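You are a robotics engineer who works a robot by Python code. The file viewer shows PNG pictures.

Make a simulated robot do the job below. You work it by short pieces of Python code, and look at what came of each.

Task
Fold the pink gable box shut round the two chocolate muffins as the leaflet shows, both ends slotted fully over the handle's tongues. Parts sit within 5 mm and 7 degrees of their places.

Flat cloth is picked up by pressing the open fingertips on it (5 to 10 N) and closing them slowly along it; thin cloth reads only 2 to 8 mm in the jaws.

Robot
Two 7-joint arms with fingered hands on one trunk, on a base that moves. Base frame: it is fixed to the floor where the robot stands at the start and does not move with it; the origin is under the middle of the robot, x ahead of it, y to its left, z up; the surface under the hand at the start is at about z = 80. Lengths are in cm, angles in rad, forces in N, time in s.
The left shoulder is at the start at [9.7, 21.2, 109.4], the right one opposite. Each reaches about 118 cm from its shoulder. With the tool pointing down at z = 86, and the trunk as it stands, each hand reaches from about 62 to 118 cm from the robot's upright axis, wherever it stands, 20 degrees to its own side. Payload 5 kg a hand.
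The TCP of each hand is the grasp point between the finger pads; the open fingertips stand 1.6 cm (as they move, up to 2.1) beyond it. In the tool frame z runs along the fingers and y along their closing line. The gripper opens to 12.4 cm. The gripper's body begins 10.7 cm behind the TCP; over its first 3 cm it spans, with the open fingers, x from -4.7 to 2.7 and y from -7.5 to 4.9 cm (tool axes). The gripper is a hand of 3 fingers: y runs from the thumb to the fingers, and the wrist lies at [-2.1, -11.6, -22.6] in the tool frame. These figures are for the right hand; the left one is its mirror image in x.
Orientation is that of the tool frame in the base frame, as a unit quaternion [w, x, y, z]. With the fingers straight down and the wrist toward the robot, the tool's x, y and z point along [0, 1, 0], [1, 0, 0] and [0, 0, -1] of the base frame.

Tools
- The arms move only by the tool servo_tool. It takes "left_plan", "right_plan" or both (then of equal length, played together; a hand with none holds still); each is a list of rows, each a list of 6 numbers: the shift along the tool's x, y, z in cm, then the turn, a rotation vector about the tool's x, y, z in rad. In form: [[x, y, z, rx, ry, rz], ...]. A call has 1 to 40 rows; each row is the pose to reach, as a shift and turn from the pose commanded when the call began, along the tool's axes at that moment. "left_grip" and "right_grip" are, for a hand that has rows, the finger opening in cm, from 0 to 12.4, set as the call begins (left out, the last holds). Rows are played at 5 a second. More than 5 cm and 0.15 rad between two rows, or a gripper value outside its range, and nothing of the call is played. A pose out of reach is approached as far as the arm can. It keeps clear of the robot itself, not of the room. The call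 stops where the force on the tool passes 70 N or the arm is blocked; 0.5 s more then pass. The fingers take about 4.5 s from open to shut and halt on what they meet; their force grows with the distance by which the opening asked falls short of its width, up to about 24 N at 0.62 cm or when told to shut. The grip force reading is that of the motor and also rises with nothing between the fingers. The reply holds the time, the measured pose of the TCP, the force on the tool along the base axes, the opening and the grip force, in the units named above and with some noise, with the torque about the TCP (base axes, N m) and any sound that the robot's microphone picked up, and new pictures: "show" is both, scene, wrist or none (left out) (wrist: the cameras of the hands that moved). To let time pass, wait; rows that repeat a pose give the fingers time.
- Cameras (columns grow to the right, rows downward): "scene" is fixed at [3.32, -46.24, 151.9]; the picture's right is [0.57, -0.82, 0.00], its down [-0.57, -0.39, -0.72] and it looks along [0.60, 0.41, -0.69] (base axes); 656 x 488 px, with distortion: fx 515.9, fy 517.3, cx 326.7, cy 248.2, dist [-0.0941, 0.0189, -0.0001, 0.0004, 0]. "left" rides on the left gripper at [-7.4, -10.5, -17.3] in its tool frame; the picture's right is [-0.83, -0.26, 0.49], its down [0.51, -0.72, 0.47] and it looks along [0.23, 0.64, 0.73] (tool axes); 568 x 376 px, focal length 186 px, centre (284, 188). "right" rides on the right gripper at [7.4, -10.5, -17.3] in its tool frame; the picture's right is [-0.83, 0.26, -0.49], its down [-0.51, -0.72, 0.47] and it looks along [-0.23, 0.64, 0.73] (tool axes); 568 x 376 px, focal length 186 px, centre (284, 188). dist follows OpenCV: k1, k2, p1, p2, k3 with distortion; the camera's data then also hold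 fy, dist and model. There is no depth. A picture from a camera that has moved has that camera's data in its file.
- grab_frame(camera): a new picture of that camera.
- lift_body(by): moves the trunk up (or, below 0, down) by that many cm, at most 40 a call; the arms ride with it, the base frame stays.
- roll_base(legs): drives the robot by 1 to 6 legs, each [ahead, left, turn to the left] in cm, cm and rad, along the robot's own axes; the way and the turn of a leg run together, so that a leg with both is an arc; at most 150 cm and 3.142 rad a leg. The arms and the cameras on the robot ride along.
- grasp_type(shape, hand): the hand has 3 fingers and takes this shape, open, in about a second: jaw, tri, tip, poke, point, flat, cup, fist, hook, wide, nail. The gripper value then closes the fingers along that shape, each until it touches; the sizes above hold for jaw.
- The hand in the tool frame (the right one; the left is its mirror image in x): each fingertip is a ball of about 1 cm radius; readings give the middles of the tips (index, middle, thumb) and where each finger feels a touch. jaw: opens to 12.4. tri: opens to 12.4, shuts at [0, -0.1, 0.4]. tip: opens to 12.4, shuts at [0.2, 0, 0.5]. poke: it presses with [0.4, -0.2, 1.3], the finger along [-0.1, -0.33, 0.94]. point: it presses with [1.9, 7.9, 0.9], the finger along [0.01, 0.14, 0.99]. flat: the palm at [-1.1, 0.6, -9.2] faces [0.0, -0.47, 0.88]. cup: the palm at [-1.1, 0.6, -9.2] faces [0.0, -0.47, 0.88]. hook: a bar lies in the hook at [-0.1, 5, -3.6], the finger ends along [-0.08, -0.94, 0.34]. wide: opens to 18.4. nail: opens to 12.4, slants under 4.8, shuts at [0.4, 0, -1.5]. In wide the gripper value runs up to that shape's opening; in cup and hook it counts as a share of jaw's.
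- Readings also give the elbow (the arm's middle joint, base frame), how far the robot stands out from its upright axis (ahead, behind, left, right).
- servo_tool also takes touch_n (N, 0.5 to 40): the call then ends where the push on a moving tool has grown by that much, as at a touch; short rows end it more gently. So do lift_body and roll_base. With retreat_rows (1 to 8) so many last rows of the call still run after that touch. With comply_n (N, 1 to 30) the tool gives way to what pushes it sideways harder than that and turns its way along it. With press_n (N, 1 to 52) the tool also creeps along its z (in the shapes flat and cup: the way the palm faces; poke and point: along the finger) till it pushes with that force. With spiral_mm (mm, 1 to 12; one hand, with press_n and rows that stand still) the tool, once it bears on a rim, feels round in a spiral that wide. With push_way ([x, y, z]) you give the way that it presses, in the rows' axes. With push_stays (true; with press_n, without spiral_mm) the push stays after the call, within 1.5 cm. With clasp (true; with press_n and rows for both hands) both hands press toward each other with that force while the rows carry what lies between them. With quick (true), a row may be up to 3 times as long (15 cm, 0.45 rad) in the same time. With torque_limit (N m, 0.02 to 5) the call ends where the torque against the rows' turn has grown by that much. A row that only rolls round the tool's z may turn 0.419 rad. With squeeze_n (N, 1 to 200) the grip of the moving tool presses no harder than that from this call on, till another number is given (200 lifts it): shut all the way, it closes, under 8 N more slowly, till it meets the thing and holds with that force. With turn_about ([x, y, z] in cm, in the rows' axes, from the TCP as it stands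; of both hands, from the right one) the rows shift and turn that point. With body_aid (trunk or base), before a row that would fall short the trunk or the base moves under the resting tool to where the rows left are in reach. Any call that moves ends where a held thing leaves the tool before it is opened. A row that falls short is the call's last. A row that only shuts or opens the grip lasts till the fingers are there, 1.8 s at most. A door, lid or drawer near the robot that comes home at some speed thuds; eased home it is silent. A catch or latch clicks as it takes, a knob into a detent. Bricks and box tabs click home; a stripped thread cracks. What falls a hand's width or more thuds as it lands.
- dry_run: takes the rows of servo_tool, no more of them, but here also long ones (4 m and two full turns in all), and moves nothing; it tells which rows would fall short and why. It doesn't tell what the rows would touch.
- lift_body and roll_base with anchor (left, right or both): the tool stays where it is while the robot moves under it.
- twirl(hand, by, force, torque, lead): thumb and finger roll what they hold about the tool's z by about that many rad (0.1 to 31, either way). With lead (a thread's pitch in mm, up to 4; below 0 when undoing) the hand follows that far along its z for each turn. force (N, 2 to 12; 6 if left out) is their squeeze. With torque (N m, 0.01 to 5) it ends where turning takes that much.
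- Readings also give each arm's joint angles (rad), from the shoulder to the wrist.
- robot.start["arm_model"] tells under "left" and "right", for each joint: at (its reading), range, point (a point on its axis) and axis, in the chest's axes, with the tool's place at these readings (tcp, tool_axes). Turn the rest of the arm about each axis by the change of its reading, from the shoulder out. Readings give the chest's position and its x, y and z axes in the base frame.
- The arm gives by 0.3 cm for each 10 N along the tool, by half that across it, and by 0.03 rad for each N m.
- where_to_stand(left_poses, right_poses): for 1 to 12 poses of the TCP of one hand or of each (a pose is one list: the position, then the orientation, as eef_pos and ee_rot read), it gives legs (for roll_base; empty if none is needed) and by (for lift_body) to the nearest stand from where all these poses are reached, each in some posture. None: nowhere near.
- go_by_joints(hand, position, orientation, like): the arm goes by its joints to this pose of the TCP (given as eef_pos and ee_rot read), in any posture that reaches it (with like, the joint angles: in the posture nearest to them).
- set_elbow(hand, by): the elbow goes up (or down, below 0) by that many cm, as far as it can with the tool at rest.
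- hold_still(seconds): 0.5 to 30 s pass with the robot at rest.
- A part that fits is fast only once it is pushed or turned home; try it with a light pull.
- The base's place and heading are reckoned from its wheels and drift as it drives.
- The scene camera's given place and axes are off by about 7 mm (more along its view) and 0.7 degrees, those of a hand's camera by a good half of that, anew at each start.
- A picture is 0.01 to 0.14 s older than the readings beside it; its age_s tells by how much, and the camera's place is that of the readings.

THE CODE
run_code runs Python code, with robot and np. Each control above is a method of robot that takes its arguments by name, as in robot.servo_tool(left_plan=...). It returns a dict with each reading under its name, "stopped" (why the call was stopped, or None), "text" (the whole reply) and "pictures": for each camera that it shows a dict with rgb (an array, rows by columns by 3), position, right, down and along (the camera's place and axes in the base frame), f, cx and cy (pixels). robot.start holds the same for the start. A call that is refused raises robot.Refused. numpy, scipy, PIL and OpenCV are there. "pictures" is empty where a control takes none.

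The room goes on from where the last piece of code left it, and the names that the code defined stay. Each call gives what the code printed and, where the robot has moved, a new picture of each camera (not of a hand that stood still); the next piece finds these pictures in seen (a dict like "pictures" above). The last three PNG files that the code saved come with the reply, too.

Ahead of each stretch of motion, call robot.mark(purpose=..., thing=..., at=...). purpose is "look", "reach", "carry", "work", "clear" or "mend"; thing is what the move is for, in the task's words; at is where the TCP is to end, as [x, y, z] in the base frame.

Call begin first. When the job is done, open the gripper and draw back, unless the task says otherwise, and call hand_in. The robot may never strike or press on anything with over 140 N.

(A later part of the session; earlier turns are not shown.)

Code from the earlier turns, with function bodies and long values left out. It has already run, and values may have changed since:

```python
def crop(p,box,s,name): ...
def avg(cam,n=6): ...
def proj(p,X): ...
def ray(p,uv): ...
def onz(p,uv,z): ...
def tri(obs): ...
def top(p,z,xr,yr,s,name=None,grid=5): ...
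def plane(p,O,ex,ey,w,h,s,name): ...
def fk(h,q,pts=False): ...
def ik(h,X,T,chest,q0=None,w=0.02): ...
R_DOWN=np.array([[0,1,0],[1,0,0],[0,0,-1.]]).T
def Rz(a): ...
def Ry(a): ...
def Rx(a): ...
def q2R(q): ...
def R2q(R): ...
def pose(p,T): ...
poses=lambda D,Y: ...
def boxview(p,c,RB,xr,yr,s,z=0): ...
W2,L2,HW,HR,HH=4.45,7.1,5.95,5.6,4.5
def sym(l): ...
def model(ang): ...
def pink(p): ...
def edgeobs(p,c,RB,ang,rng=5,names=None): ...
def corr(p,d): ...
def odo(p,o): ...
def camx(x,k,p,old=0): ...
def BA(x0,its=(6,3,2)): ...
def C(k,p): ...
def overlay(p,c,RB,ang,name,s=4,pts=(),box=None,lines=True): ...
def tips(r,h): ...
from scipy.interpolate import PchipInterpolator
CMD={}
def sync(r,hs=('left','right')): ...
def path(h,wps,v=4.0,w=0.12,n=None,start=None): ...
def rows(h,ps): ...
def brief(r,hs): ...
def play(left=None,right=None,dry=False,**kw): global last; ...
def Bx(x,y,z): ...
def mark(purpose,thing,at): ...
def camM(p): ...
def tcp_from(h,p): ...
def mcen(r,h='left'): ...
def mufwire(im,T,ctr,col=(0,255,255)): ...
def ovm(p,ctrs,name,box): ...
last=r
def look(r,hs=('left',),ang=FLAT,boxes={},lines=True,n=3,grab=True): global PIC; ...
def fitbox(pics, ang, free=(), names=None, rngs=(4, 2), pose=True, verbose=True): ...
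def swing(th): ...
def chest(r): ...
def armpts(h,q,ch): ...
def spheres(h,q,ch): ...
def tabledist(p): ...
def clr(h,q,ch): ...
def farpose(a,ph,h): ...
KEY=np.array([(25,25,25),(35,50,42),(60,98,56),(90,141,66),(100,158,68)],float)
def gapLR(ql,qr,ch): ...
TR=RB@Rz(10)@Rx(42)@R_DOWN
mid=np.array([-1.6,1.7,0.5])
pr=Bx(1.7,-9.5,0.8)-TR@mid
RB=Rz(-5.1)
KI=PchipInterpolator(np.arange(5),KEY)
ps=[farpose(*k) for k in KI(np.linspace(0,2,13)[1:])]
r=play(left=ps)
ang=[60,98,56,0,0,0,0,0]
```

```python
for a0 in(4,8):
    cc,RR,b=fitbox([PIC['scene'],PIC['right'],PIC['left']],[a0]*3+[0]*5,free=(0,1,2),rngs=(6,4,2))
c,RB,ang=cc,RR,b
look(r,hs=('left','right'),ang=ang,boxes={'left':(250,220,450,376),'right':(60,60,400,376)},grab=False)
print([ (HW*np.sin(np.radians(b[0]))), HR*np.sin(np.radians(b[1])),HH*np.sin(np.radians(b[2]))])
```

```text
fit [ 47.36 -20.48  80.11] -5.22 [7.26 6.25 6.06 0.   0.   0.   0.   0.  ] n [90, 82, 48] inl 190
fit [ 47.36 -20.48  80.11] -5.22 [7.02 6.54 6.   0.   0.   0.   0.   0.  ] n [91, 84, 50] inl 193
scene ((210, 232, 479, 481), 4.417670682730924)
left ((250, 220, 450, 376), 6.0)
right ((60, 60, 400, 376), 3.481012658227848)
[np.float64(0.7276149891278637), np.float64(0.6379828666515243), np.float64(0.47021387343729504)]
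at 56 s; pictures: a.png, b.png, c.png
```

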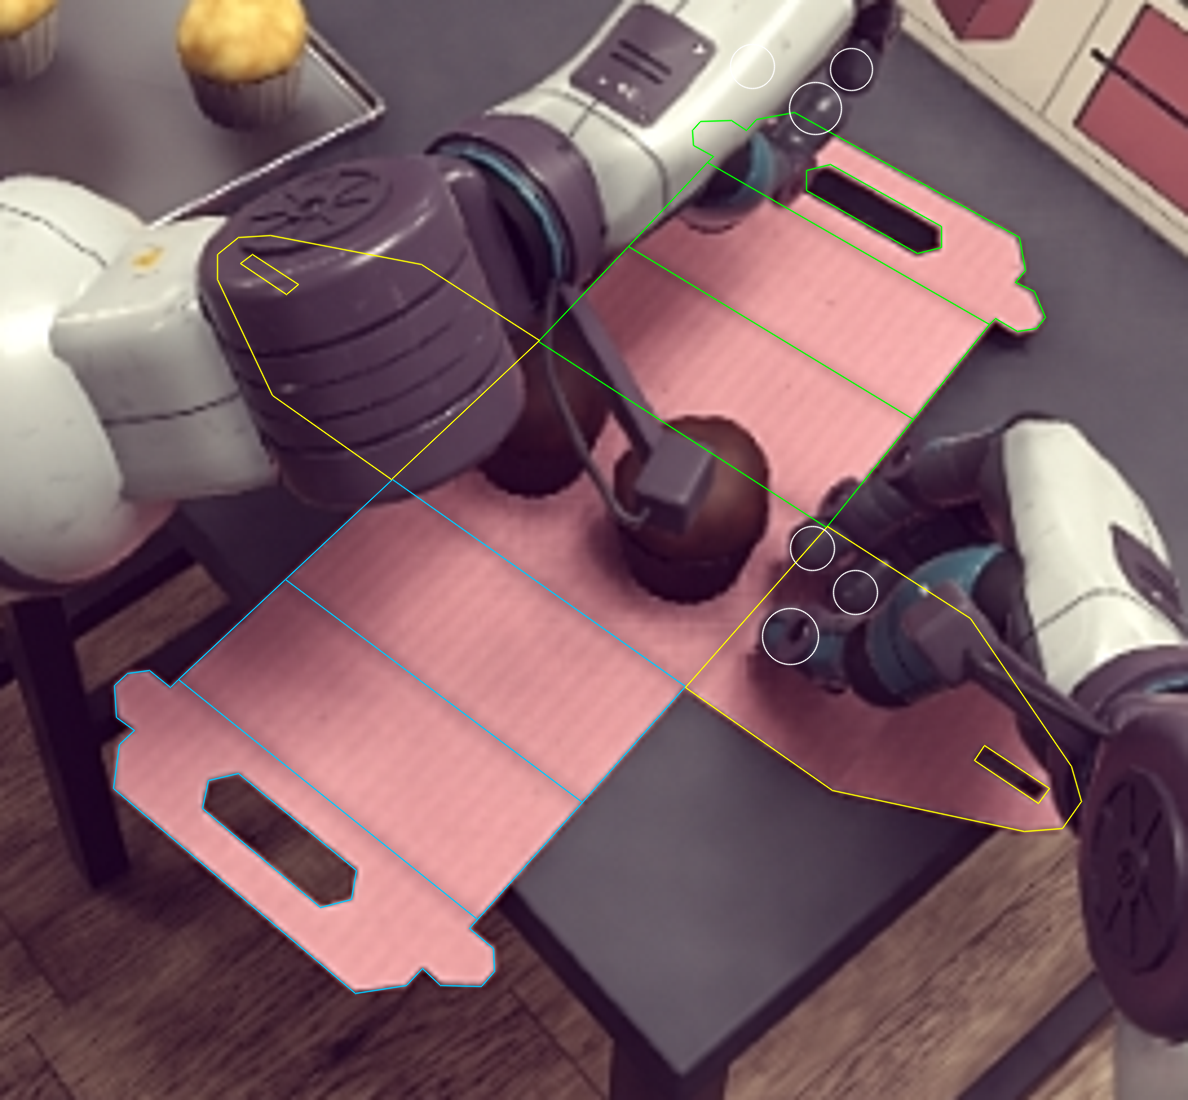

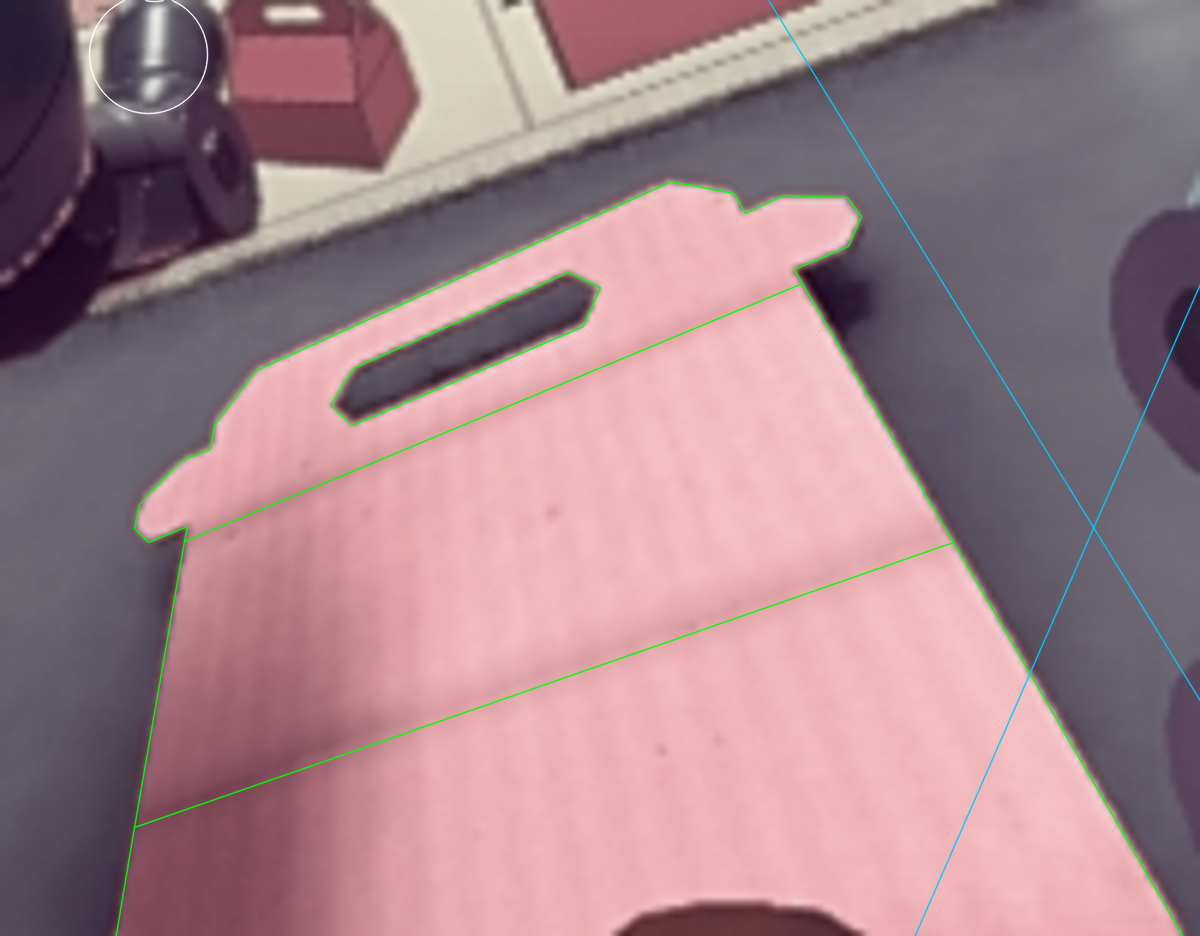

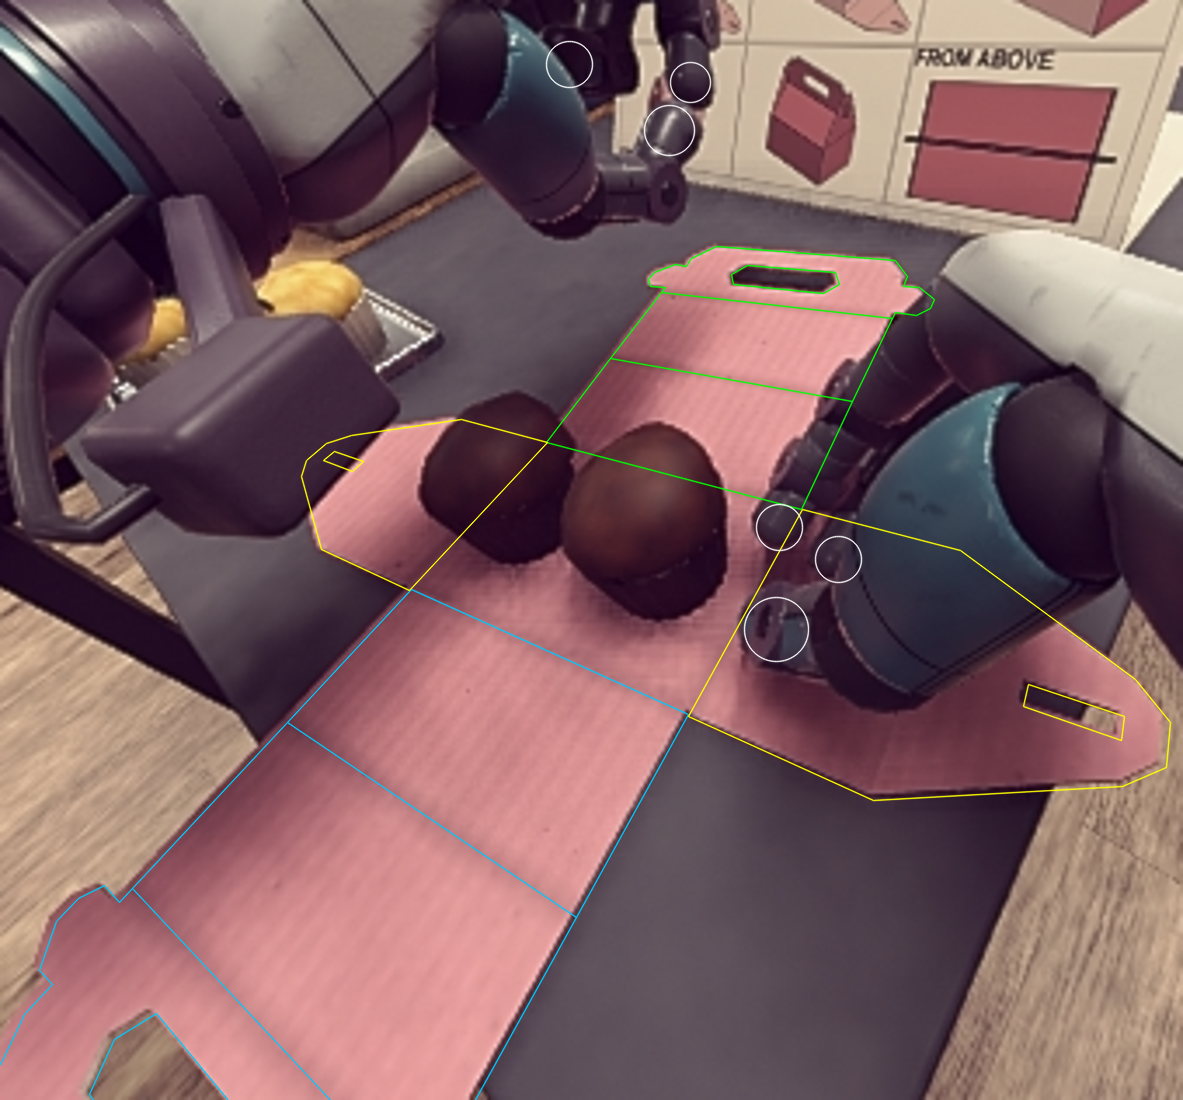

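```python
mark('mend','far wall of the pink gable box',Bx(19,2,0))
r=robot.grasp_type(shape='hook',hand='left');last=r;brief(r,['left']);sync(r,['left'])
look(r,hs=('left','right'),ang=ang,boxes={'scene':(280,170,470,330),'left':(150,80,450,376),'right':(130,0,350,200)},lines=False)
```

```text
t 57.9 stopped None ['right_touch: [-, [-2.06, 1.31, 1.5], -]']
  left pos [61.52, -21.41, 91.5] box [14.18  0.36 11.39] F [0.0, 0.3, -0.5] M [-0.03, 0.01, 0.0] gap 4.02 gf 0.1 tips [[-1.22, 4.21, -1.9], [1.37, 4.69, -1.11], [-6.18, 5.96, -5.11]] q [1.504, 0.391, -0.911, 1.792, -0.281, -1.155, 1.059]
scene ((280, 170, 470, 330), 6.315789473684211)
left ((150, 80, 450, 376), 3.7162162162162162)
right ((130, 0, 350, 200), 5.454545454545454)
at 58 s; pictures: scene, left, a.png, b.png, c.png
```

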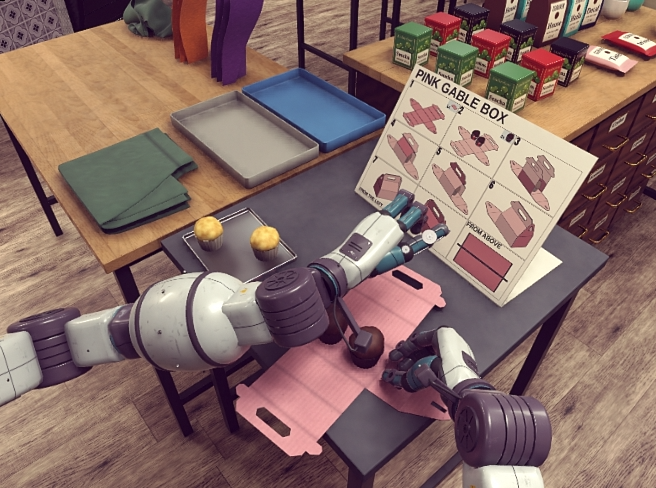

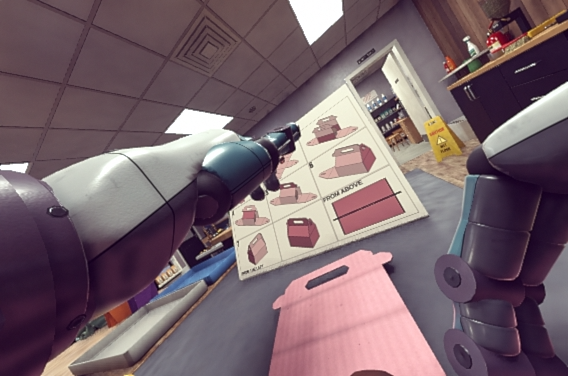

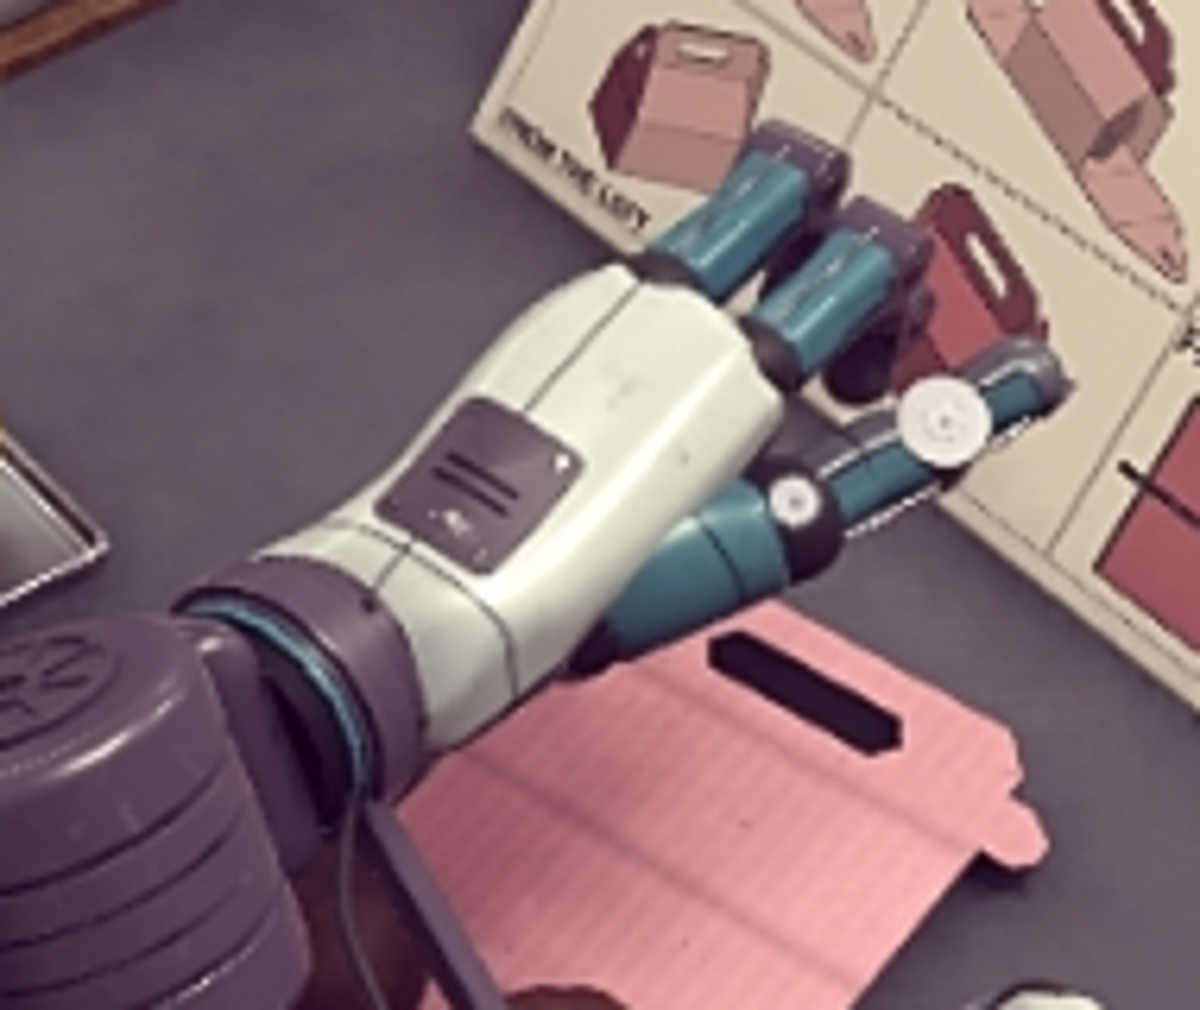

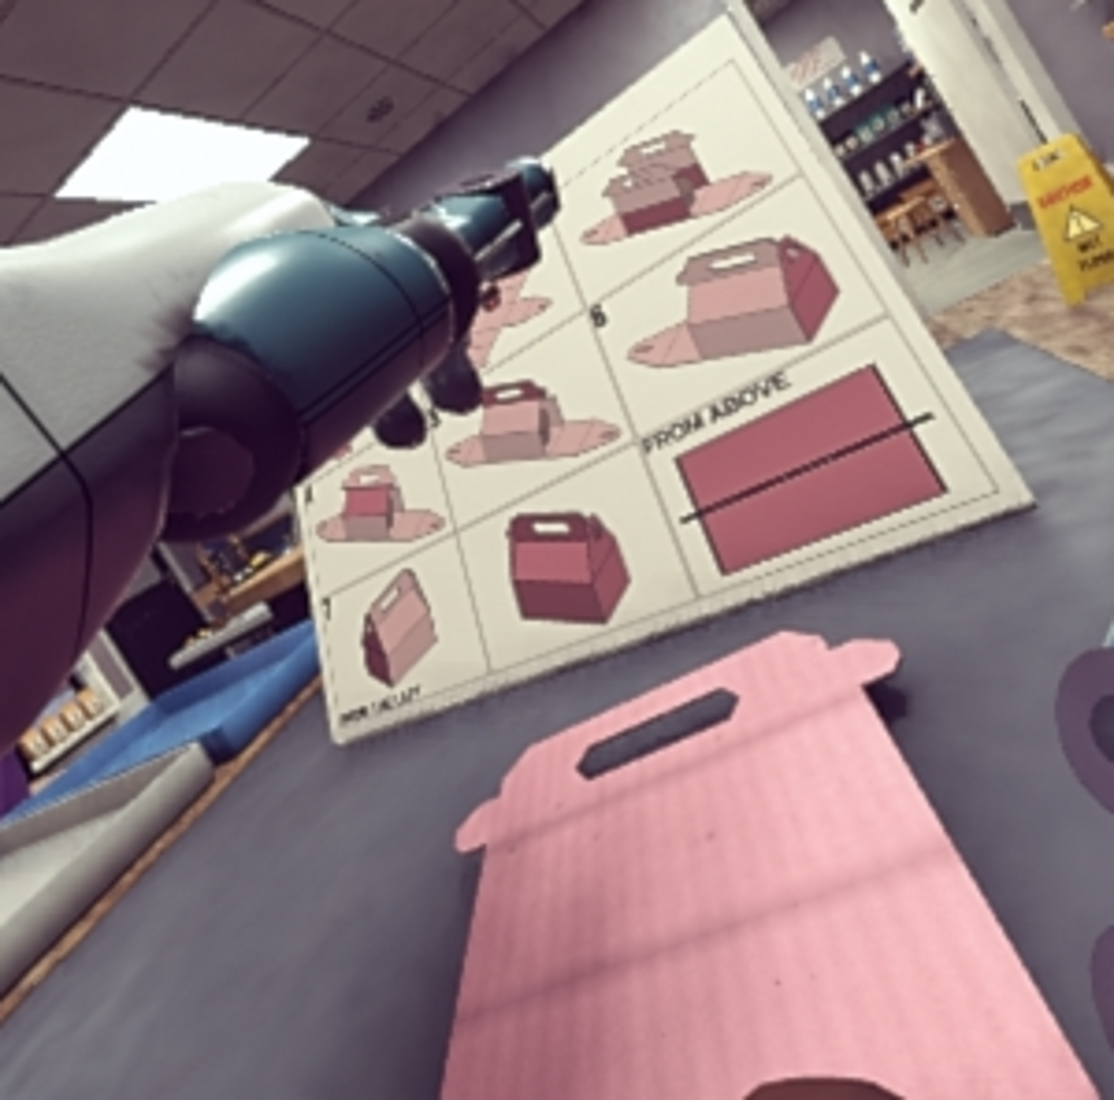

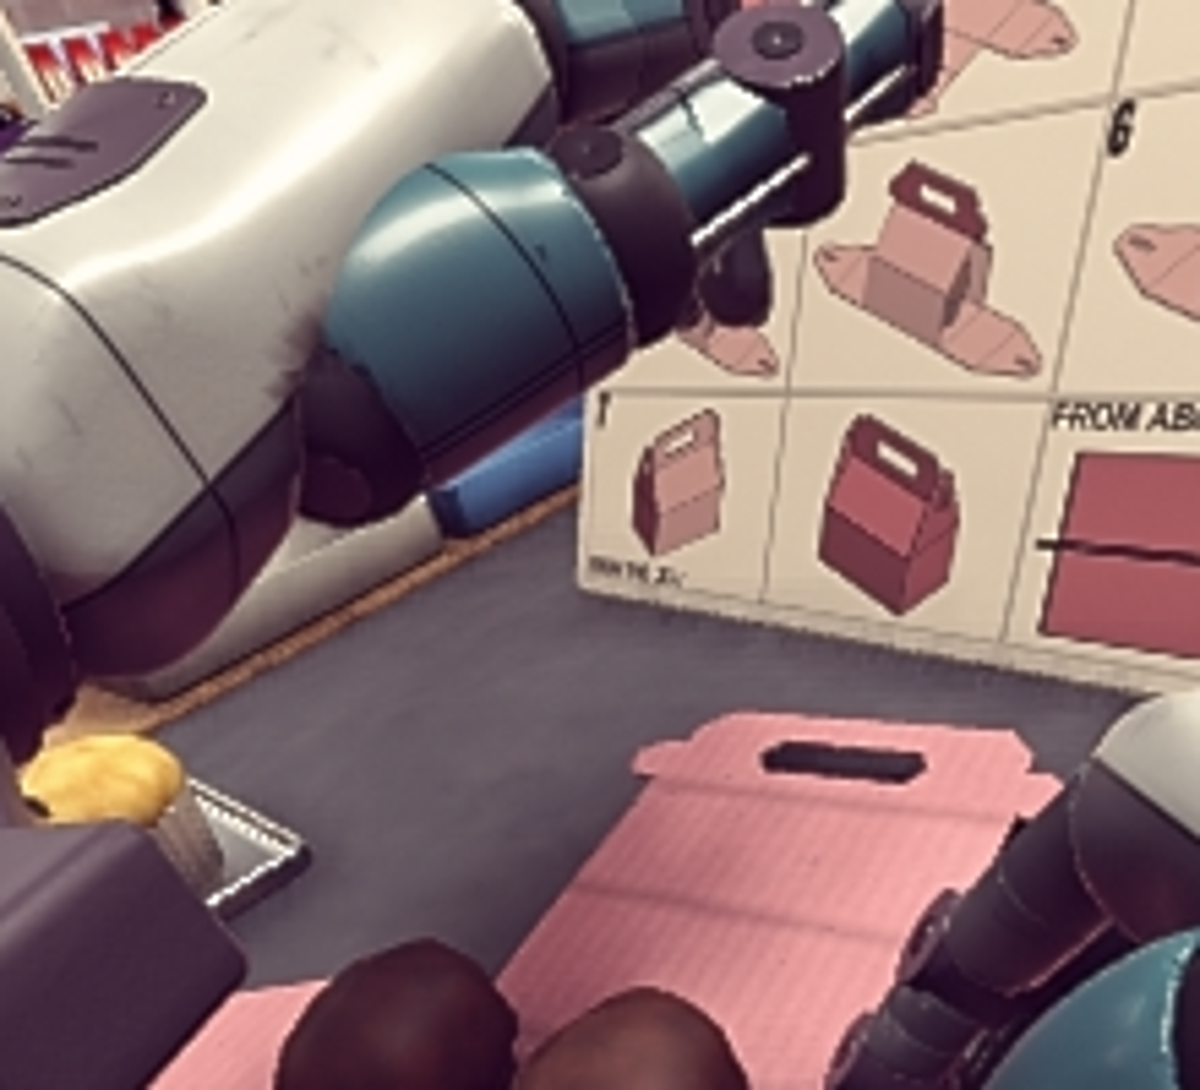

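```python
HT=np.array([0.08,4.45,-1.5])
def hookpose(x,y,z,roll=17,pit=0,yaw=-8):
    T=RB@Rz(yaw)@Rx(roll)@Ry(-pit)@R_DOWN;return Bx(x,y,z)-T@HT,T
def hookarc(th,rho=14.6,y=2.2,**k):
    t=np.radians(th);return hookpose(4.4+rho*np.cos(t)+.85*np.sin(t),y,rho*np.sin(t)-.85*np.cos(t),**k)
ps=path('left',[hookpose(21.3,2,8,roll=10,pit=12),hookpose(21.6,2.2,3.2),hookpose(21.6,2.2,1.6)],v=1.3,w=0.09)
ch=chest(last);ql=np.array(last['left_joint angles']);qr=np.array(last['right_joint angles'])
for p in ps[2::3]+[ps[-1],hookarc(10),hookarc(30,roll=15),hookarc(60,roll=10,pit=8),hookarc(90,roll=5,pit=12),hookarc(115,roll=5,pit=15)]:
    ql,e,mg=ik('left',*p,ch,ql);print(round(e,2),round(mg,2),gapLR(ql,qr,ch),clr('left',ql,ch))
t=play(left=ps,dry=True)
if 'every row' in t:
    r=play(left=ps)
    look(r,hs=('left','right'),ang=ang,boxes={'scene':(320,190,470,330),'left':(180,100,400,300),'right':(180,30,370,200)})
```

```text
0.0 0.78 8.9 (np.float64(9.0), np.float64(15.8))
0.0 0.74 9.6 (np.float64(12.5), np.float64(15.0))
0.0 0.69 7.8 (np.float64(15.3), np.float64(15.1))
0.0 0.65 4.5 (np.float64(13.2), np.float64(14.1))
0.0 0.65 4.5 (np.float64(13.2), np.float64(14.1))
0.0 0.62 4.7 (np.float64(13.3), np.float64(15.1))
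0.0 0.6 9.1 (np.float64(18.6), np.float64(18.5))
0.0 0.6 8.8 (np.float64(21.7), np.float64(22.4))
0.0 0.55 11.2 (np.float64(24.1), np.float64(25.0))
0.0 0.36 13.7 (np.float64(24.0), np.float64(26.8))
dry 12 every row is in reach
left fingertips at the last pose, as now bent (base frame): [[68.5, -21.5, 81.7], [69.7, -19.0, 81.8], [69.0, -27.4, 83.3]]
t 60.7 stopped None ['right_touch: [-, [-2.12, 1.35, 1.52], -]', "left joints allow a turn about the tool's z of: [1.571, -1.745]"]
  left pos [64.85, -18.8, 80.34] box [17.26  3.26  0.23] F [-0.2, -0.1, 0.6] M [0.01, 0.02, 0.03] gap 4.0 gf 0.0 tips [[-1.22, 4.21, -1.9], [1.58, 4.58, -1.19], [-6.19, 5.85, -5.16]] q [1.77, 0.253, -0.997, 1.295, 0.424, -1.487, 0.525]
scene ((320, 190, 470, 330), 7.857142857142857)
left ((180, 100, 400, 300), 5.454545454545454)
right ((180, 30, 370, 200), 6.315789473684211)
at 61 s; pictures: scene, left, a.png, b.png, c.png
```

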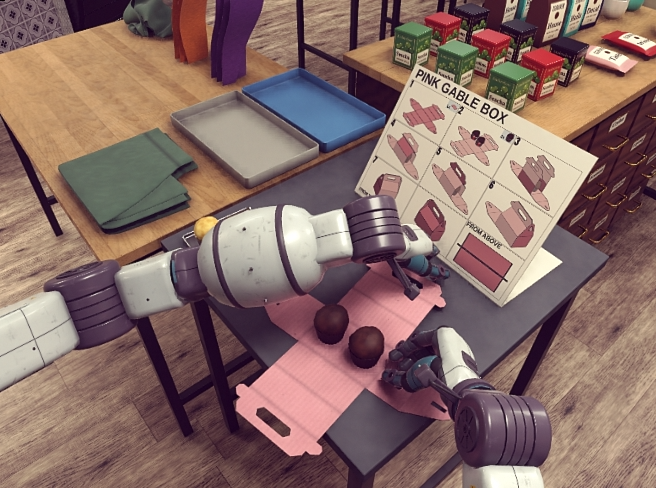

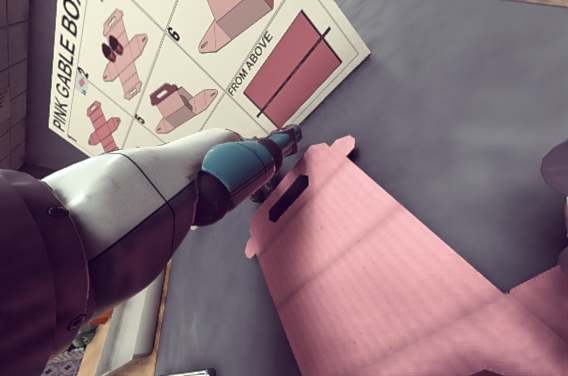

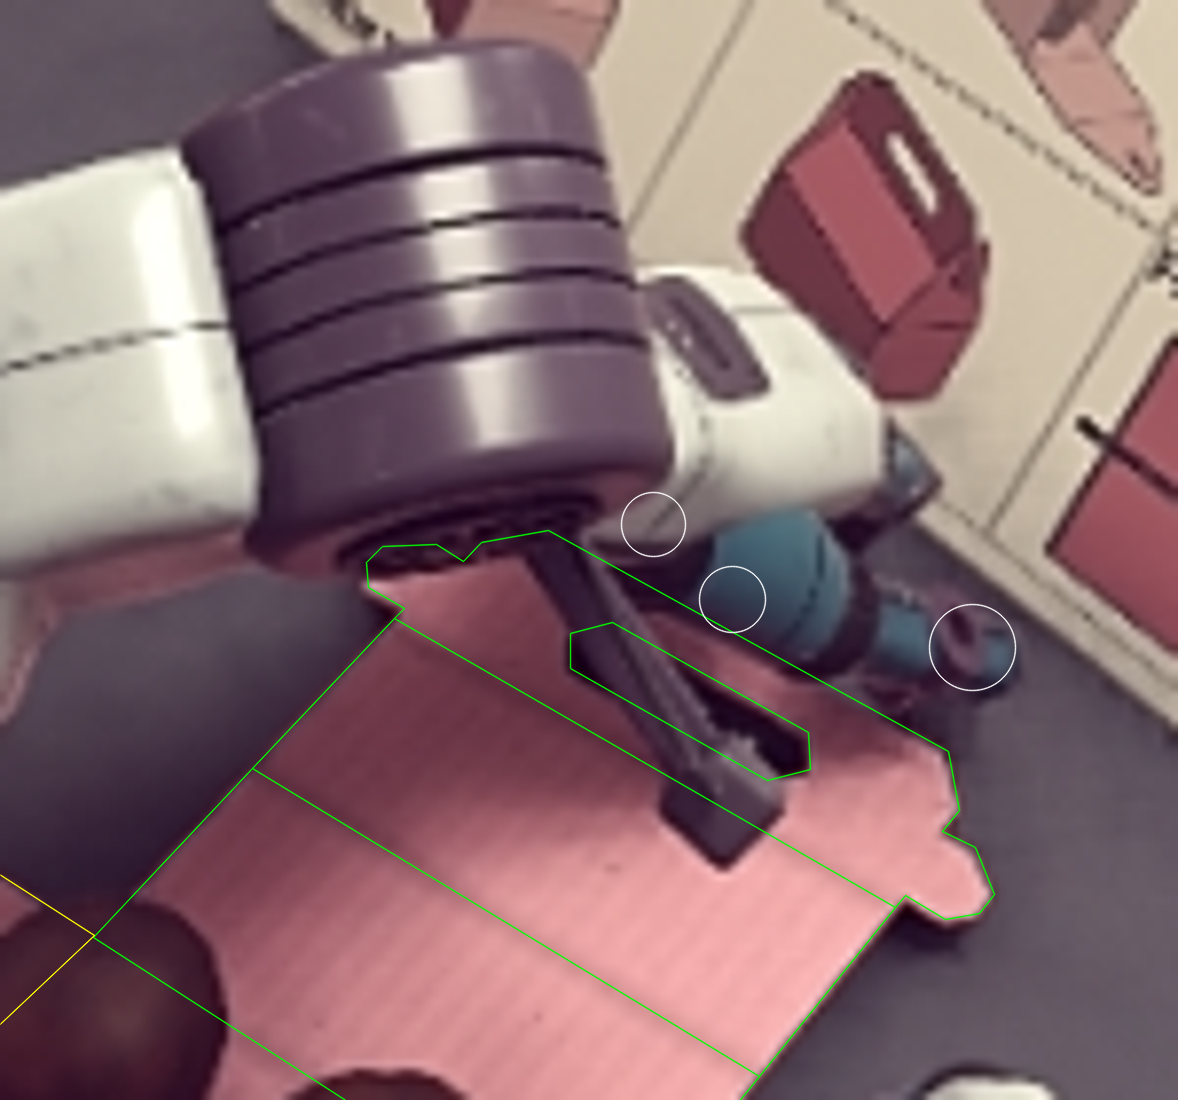

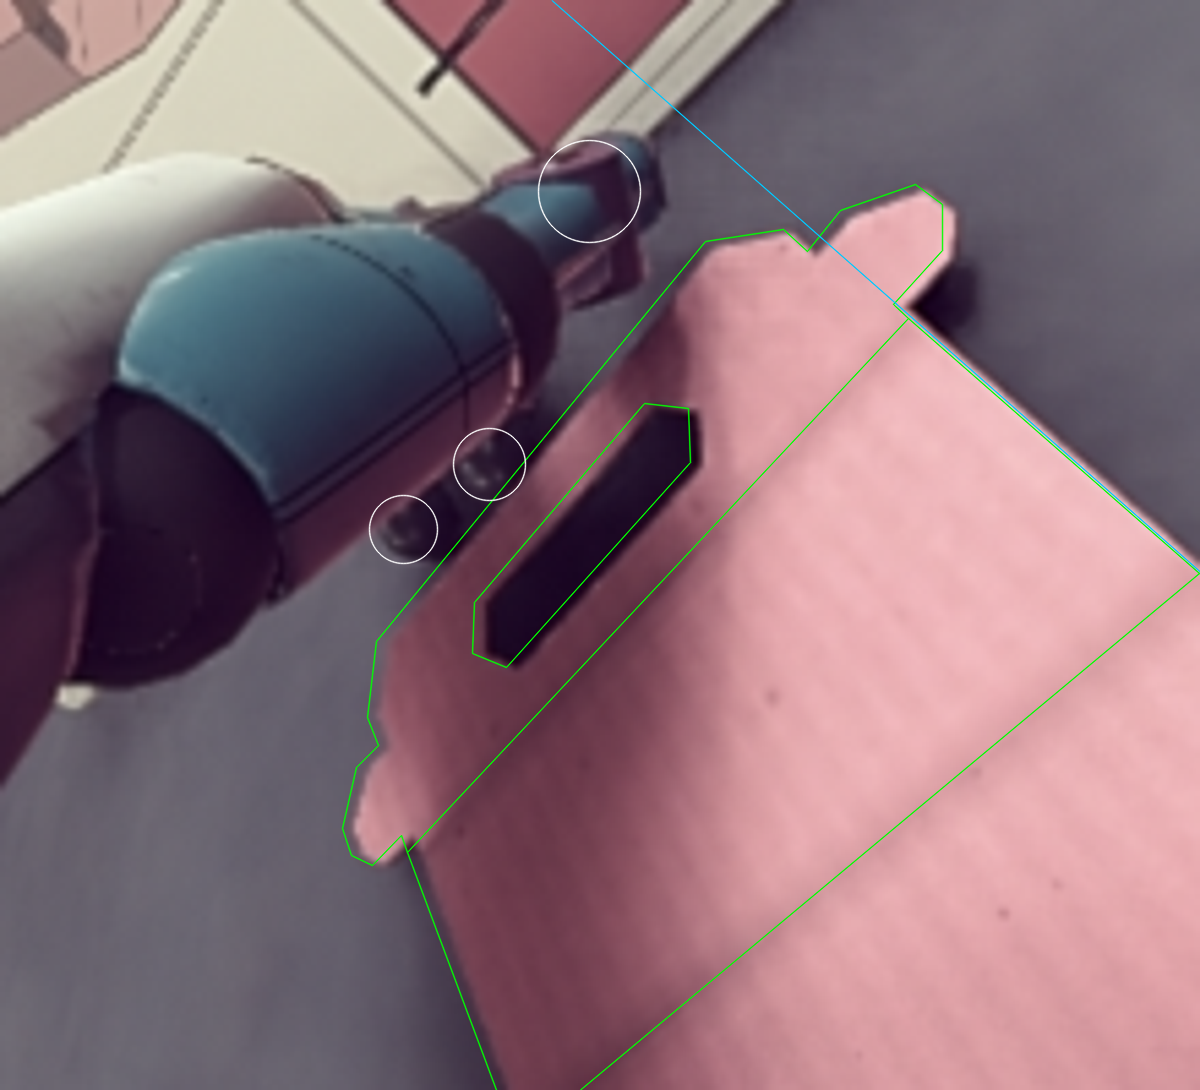

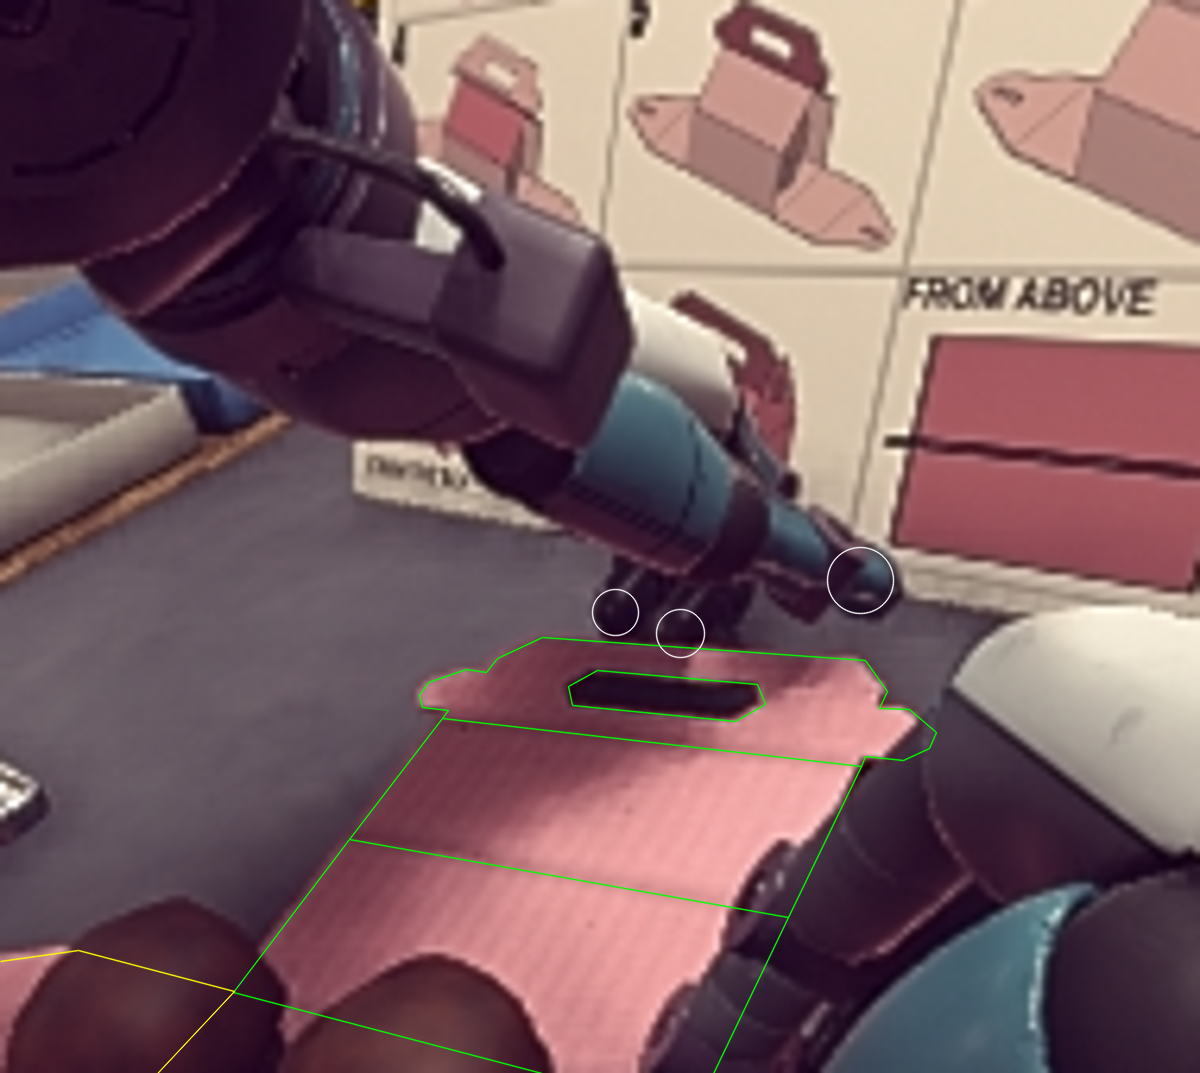

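```python
mark('work','far wall of the pink gable box',hookarc(115,roll=0,pit=15)[0])
ps=path('left',[hookpose(21.45,2.2,1.1),hookpose(20.7,2.2,1.1),hookpose(20.0,2.2,1.5,roll=14),hookarc(14,rho=14.8,roll=8,yaw=-5),hookarc(28,roll=4,yaw=0)],v=0.45,w=0.05)
r=play(left=ps,touch_n=3)
ang=[22,30,32,0,0,0,0,0]
look(r,hs=('left','right'),ang=ang,boxes={'scene':(300,170,470,340),'left':(180,100,450,376),'right':(130,0,370,240)})
```

```text
resync left [ 1.98  0.54 -4.1 ]
t 62.9 stopped stopped in row 8 (left hand): the force on the tool changed by as much as was asked; the commanded pose now lies on the row's line, as far along as the tool got ['left_touch: [-, -, [-6.77, 5.32, -4.47]]', 'right_touch: [-, [-2.02, 1.21, 1.54], -]', "left joints allow a turn about the tool's z of: [1.92, -1.92]", "stopped in row 8 (left hand): the force on the tool changed by as much as was asked; the commanded pose now lies on the row's line, as far along as the tool got"]
  left pos [62.73, -18.92, 80.61] box [15.16  2.95  0.5 ] F [1.8, 0.5, 0.1] M [-0.02, 0.09, 0.19] gap 4.0 gf 0.1 tips [[-1.21, 4.21, -2.01], [1.58, 4.58, -1.19], [-6.21, 5.92, -5.12]] q [1.726, 0.284, -0.932, 1.379, 0.464, -1.51, 0.586]
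scene ((300, 170, 470, 340), 6.470588235294118)
left ((180, 100, 450, 376), 3.9855072463768115)
right ((130, 0, 370, 240), 4.583333333333333)
at 63 s; pictures: scene, left, a.png, b.png, c.png
```

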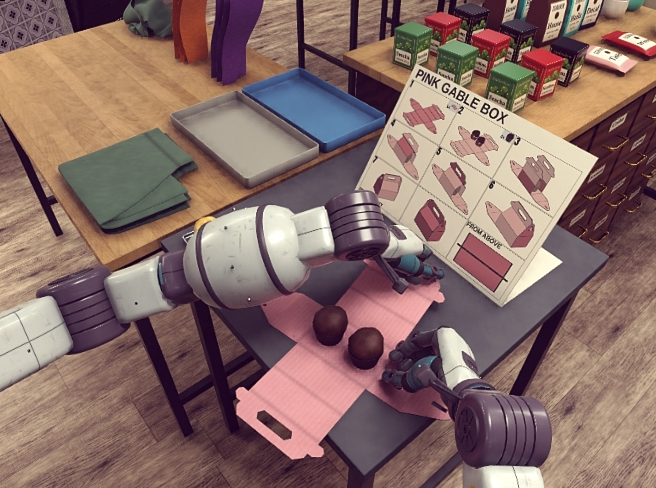

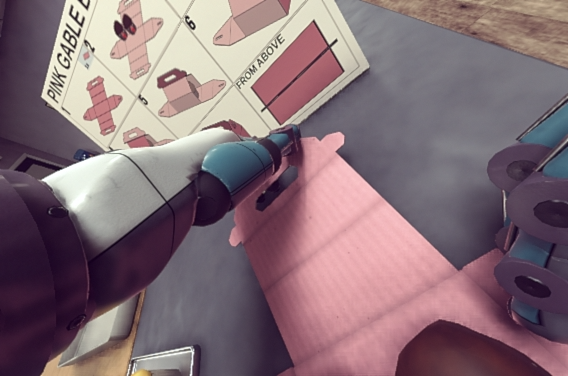

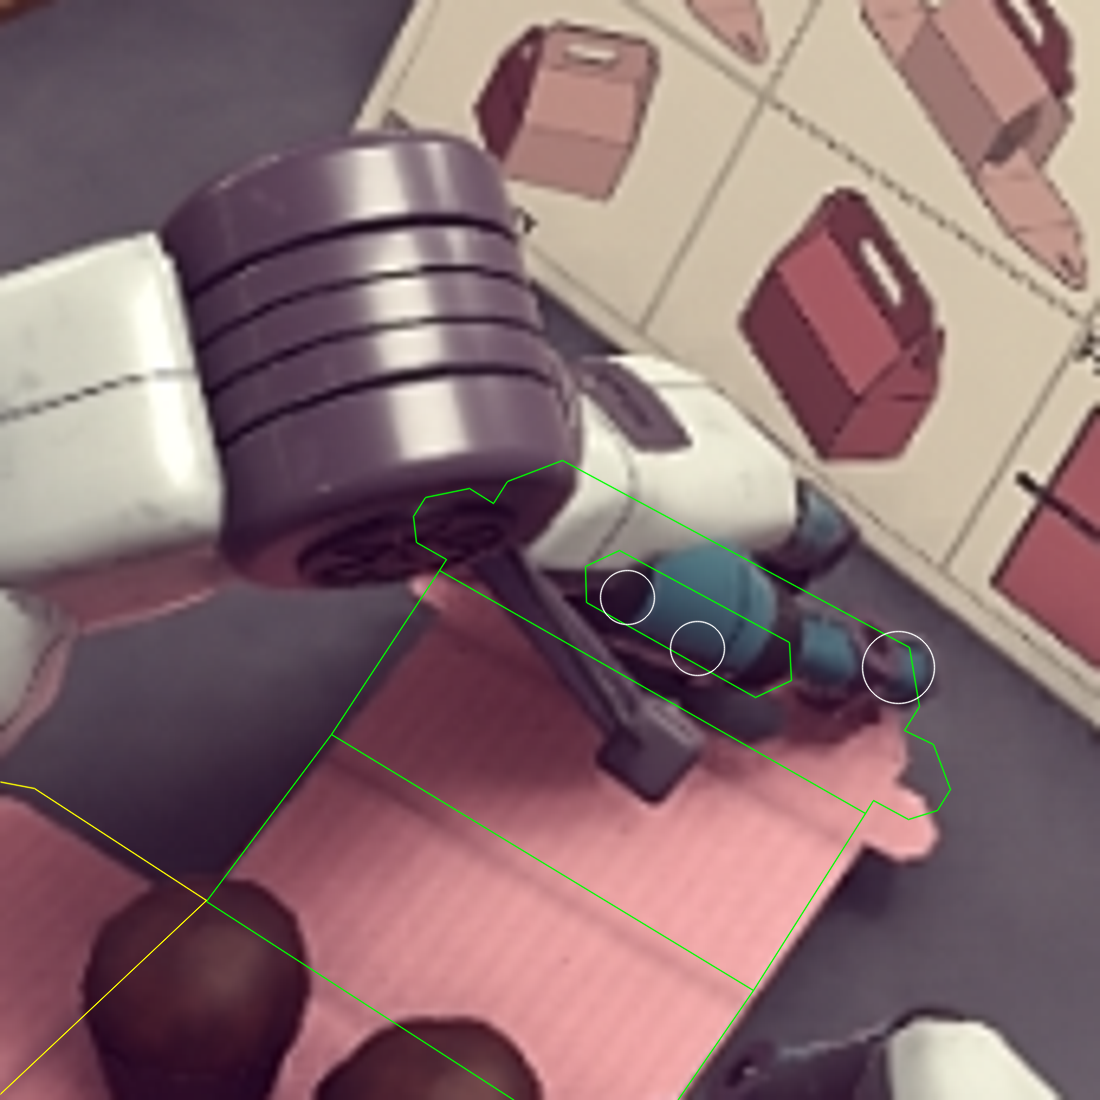

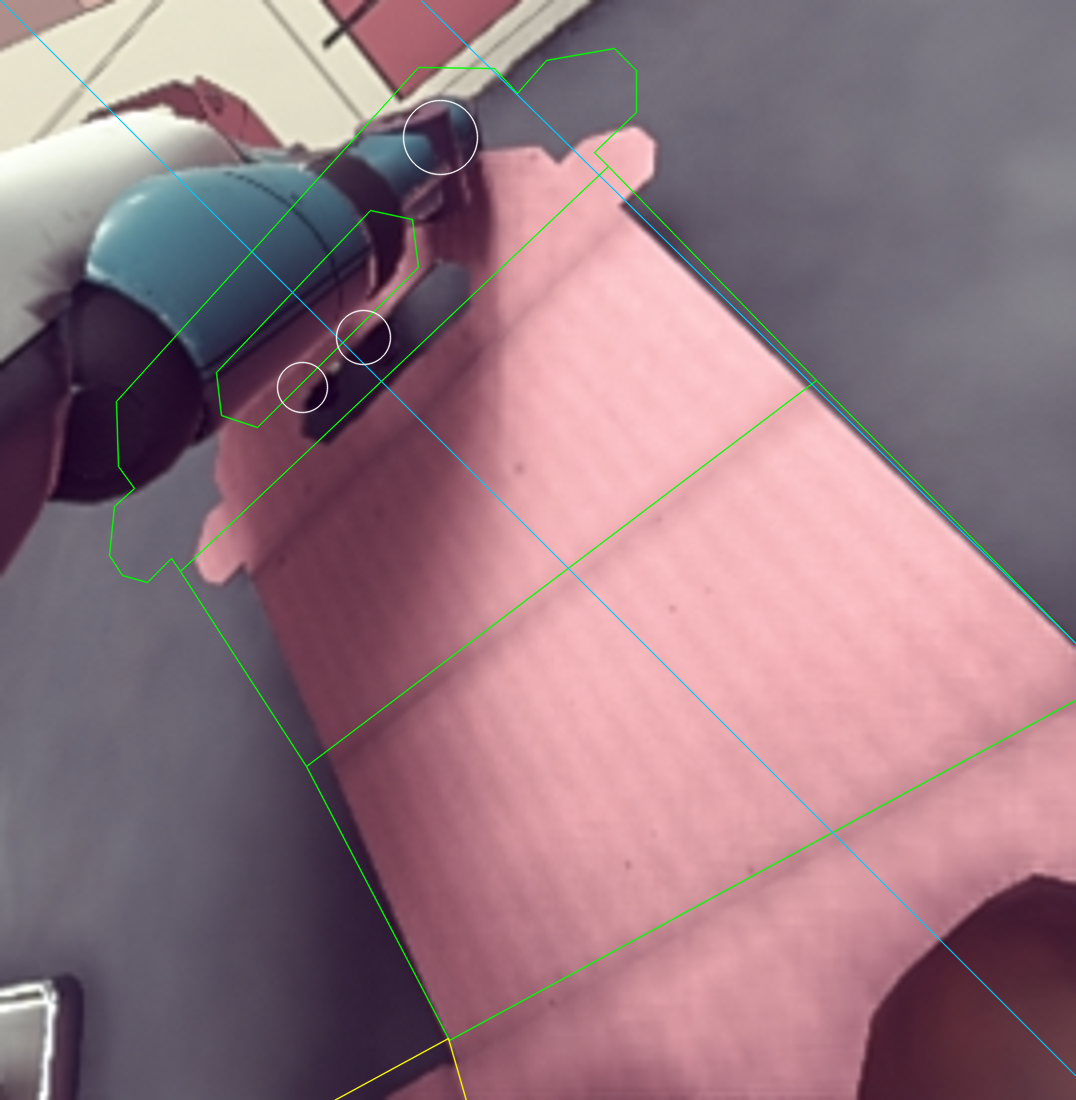

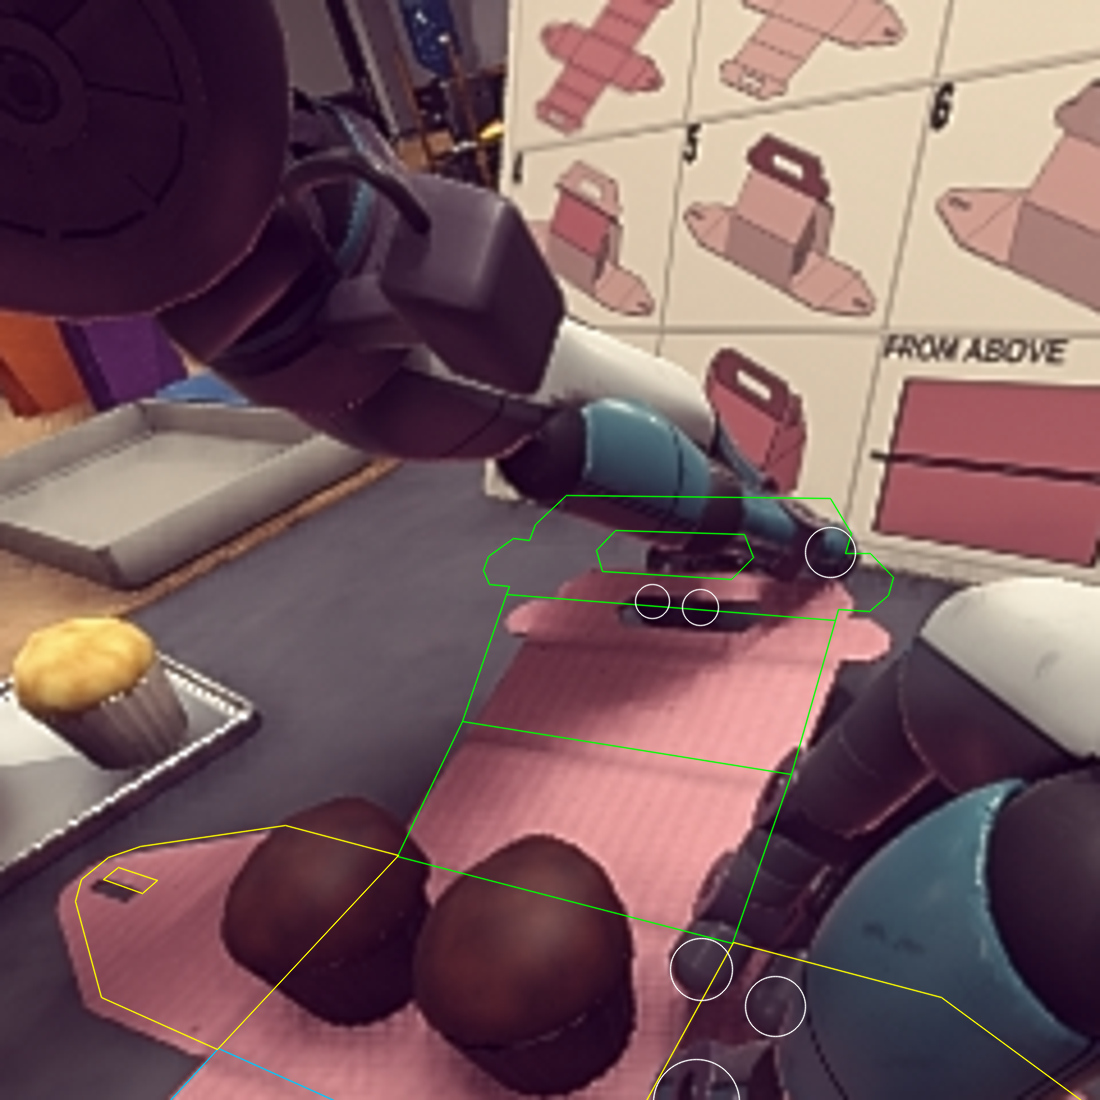

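```python
cc,RR,b=fitbox([PIC['scene'],PIC['right'],PIC['left']],[9,11,12]+[0]*5,free=(0,1,2),rngs=(7,4,2))
c,RB,ang=cc,RR,b
print(RB.T@(CMD['left'][0]+CMD['left'][1]@HT-c))
ps=path('left',[hookpose(20.3,2.2,1.9,roll=4,yaw=-4),hookpose(19.5,2.2,2.4,roll=0,yaw=-2),hookarc(18,rho=14.8,roll=-3,yaw=0),hookarc(40,rho=14.8,roll=-3,yaw=0,pit=5)],v=0.5,w=0.06)
r=play(left=ps,touch_n=3)
ang=[32,44,48,0,0,0,0,0]
look(r,hs=('left','right'),ang=ang,boxes={'scene':(300,170,470,340),'left':(180,100,450,376),'right':(130,0,370,240)})
```

```text
fit [ 47.09 -20.51  80.11] -3.96 [10.34 16.38 11.29  0.    0.    0.    0.    0.  ] n [85, 73, 23] inl 144
[19.89  1.9   1.97]
t 67.1 stopped None ['left_touch: [[-1.24, 3.63, -2.57], -, -]', 'right_touch: [-, [-2.1, 1.45, 1.46], -]', "left joints allow a turn about the tool's z of: [2.793, -0.873]"]
  left pos [59.12, -19.39, 87.14] box [11.93  1.94  7.03] F [0.2, 0.3, -1.3] M [0.02, -0.01, -0.01] gap 4.0 gf 0.1 tips [[-1.09, 4.22, -2.09], [1.58, 4.58, -1.19], [-6.22, 5.9, -5.16]] q [1.665, 0.34, -0.801, 1.599, 0.482, -1.555, 0.799]
scene ((300, 170, 470, 340), 6.470588235294118)
left ((180, 100, 450, 376), 3.9855072463768115)
right ((130, 0, 370, 240), 4.583333333333333)
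at 67 s; pictures: scene, left, a.png, b.png, c.png
```

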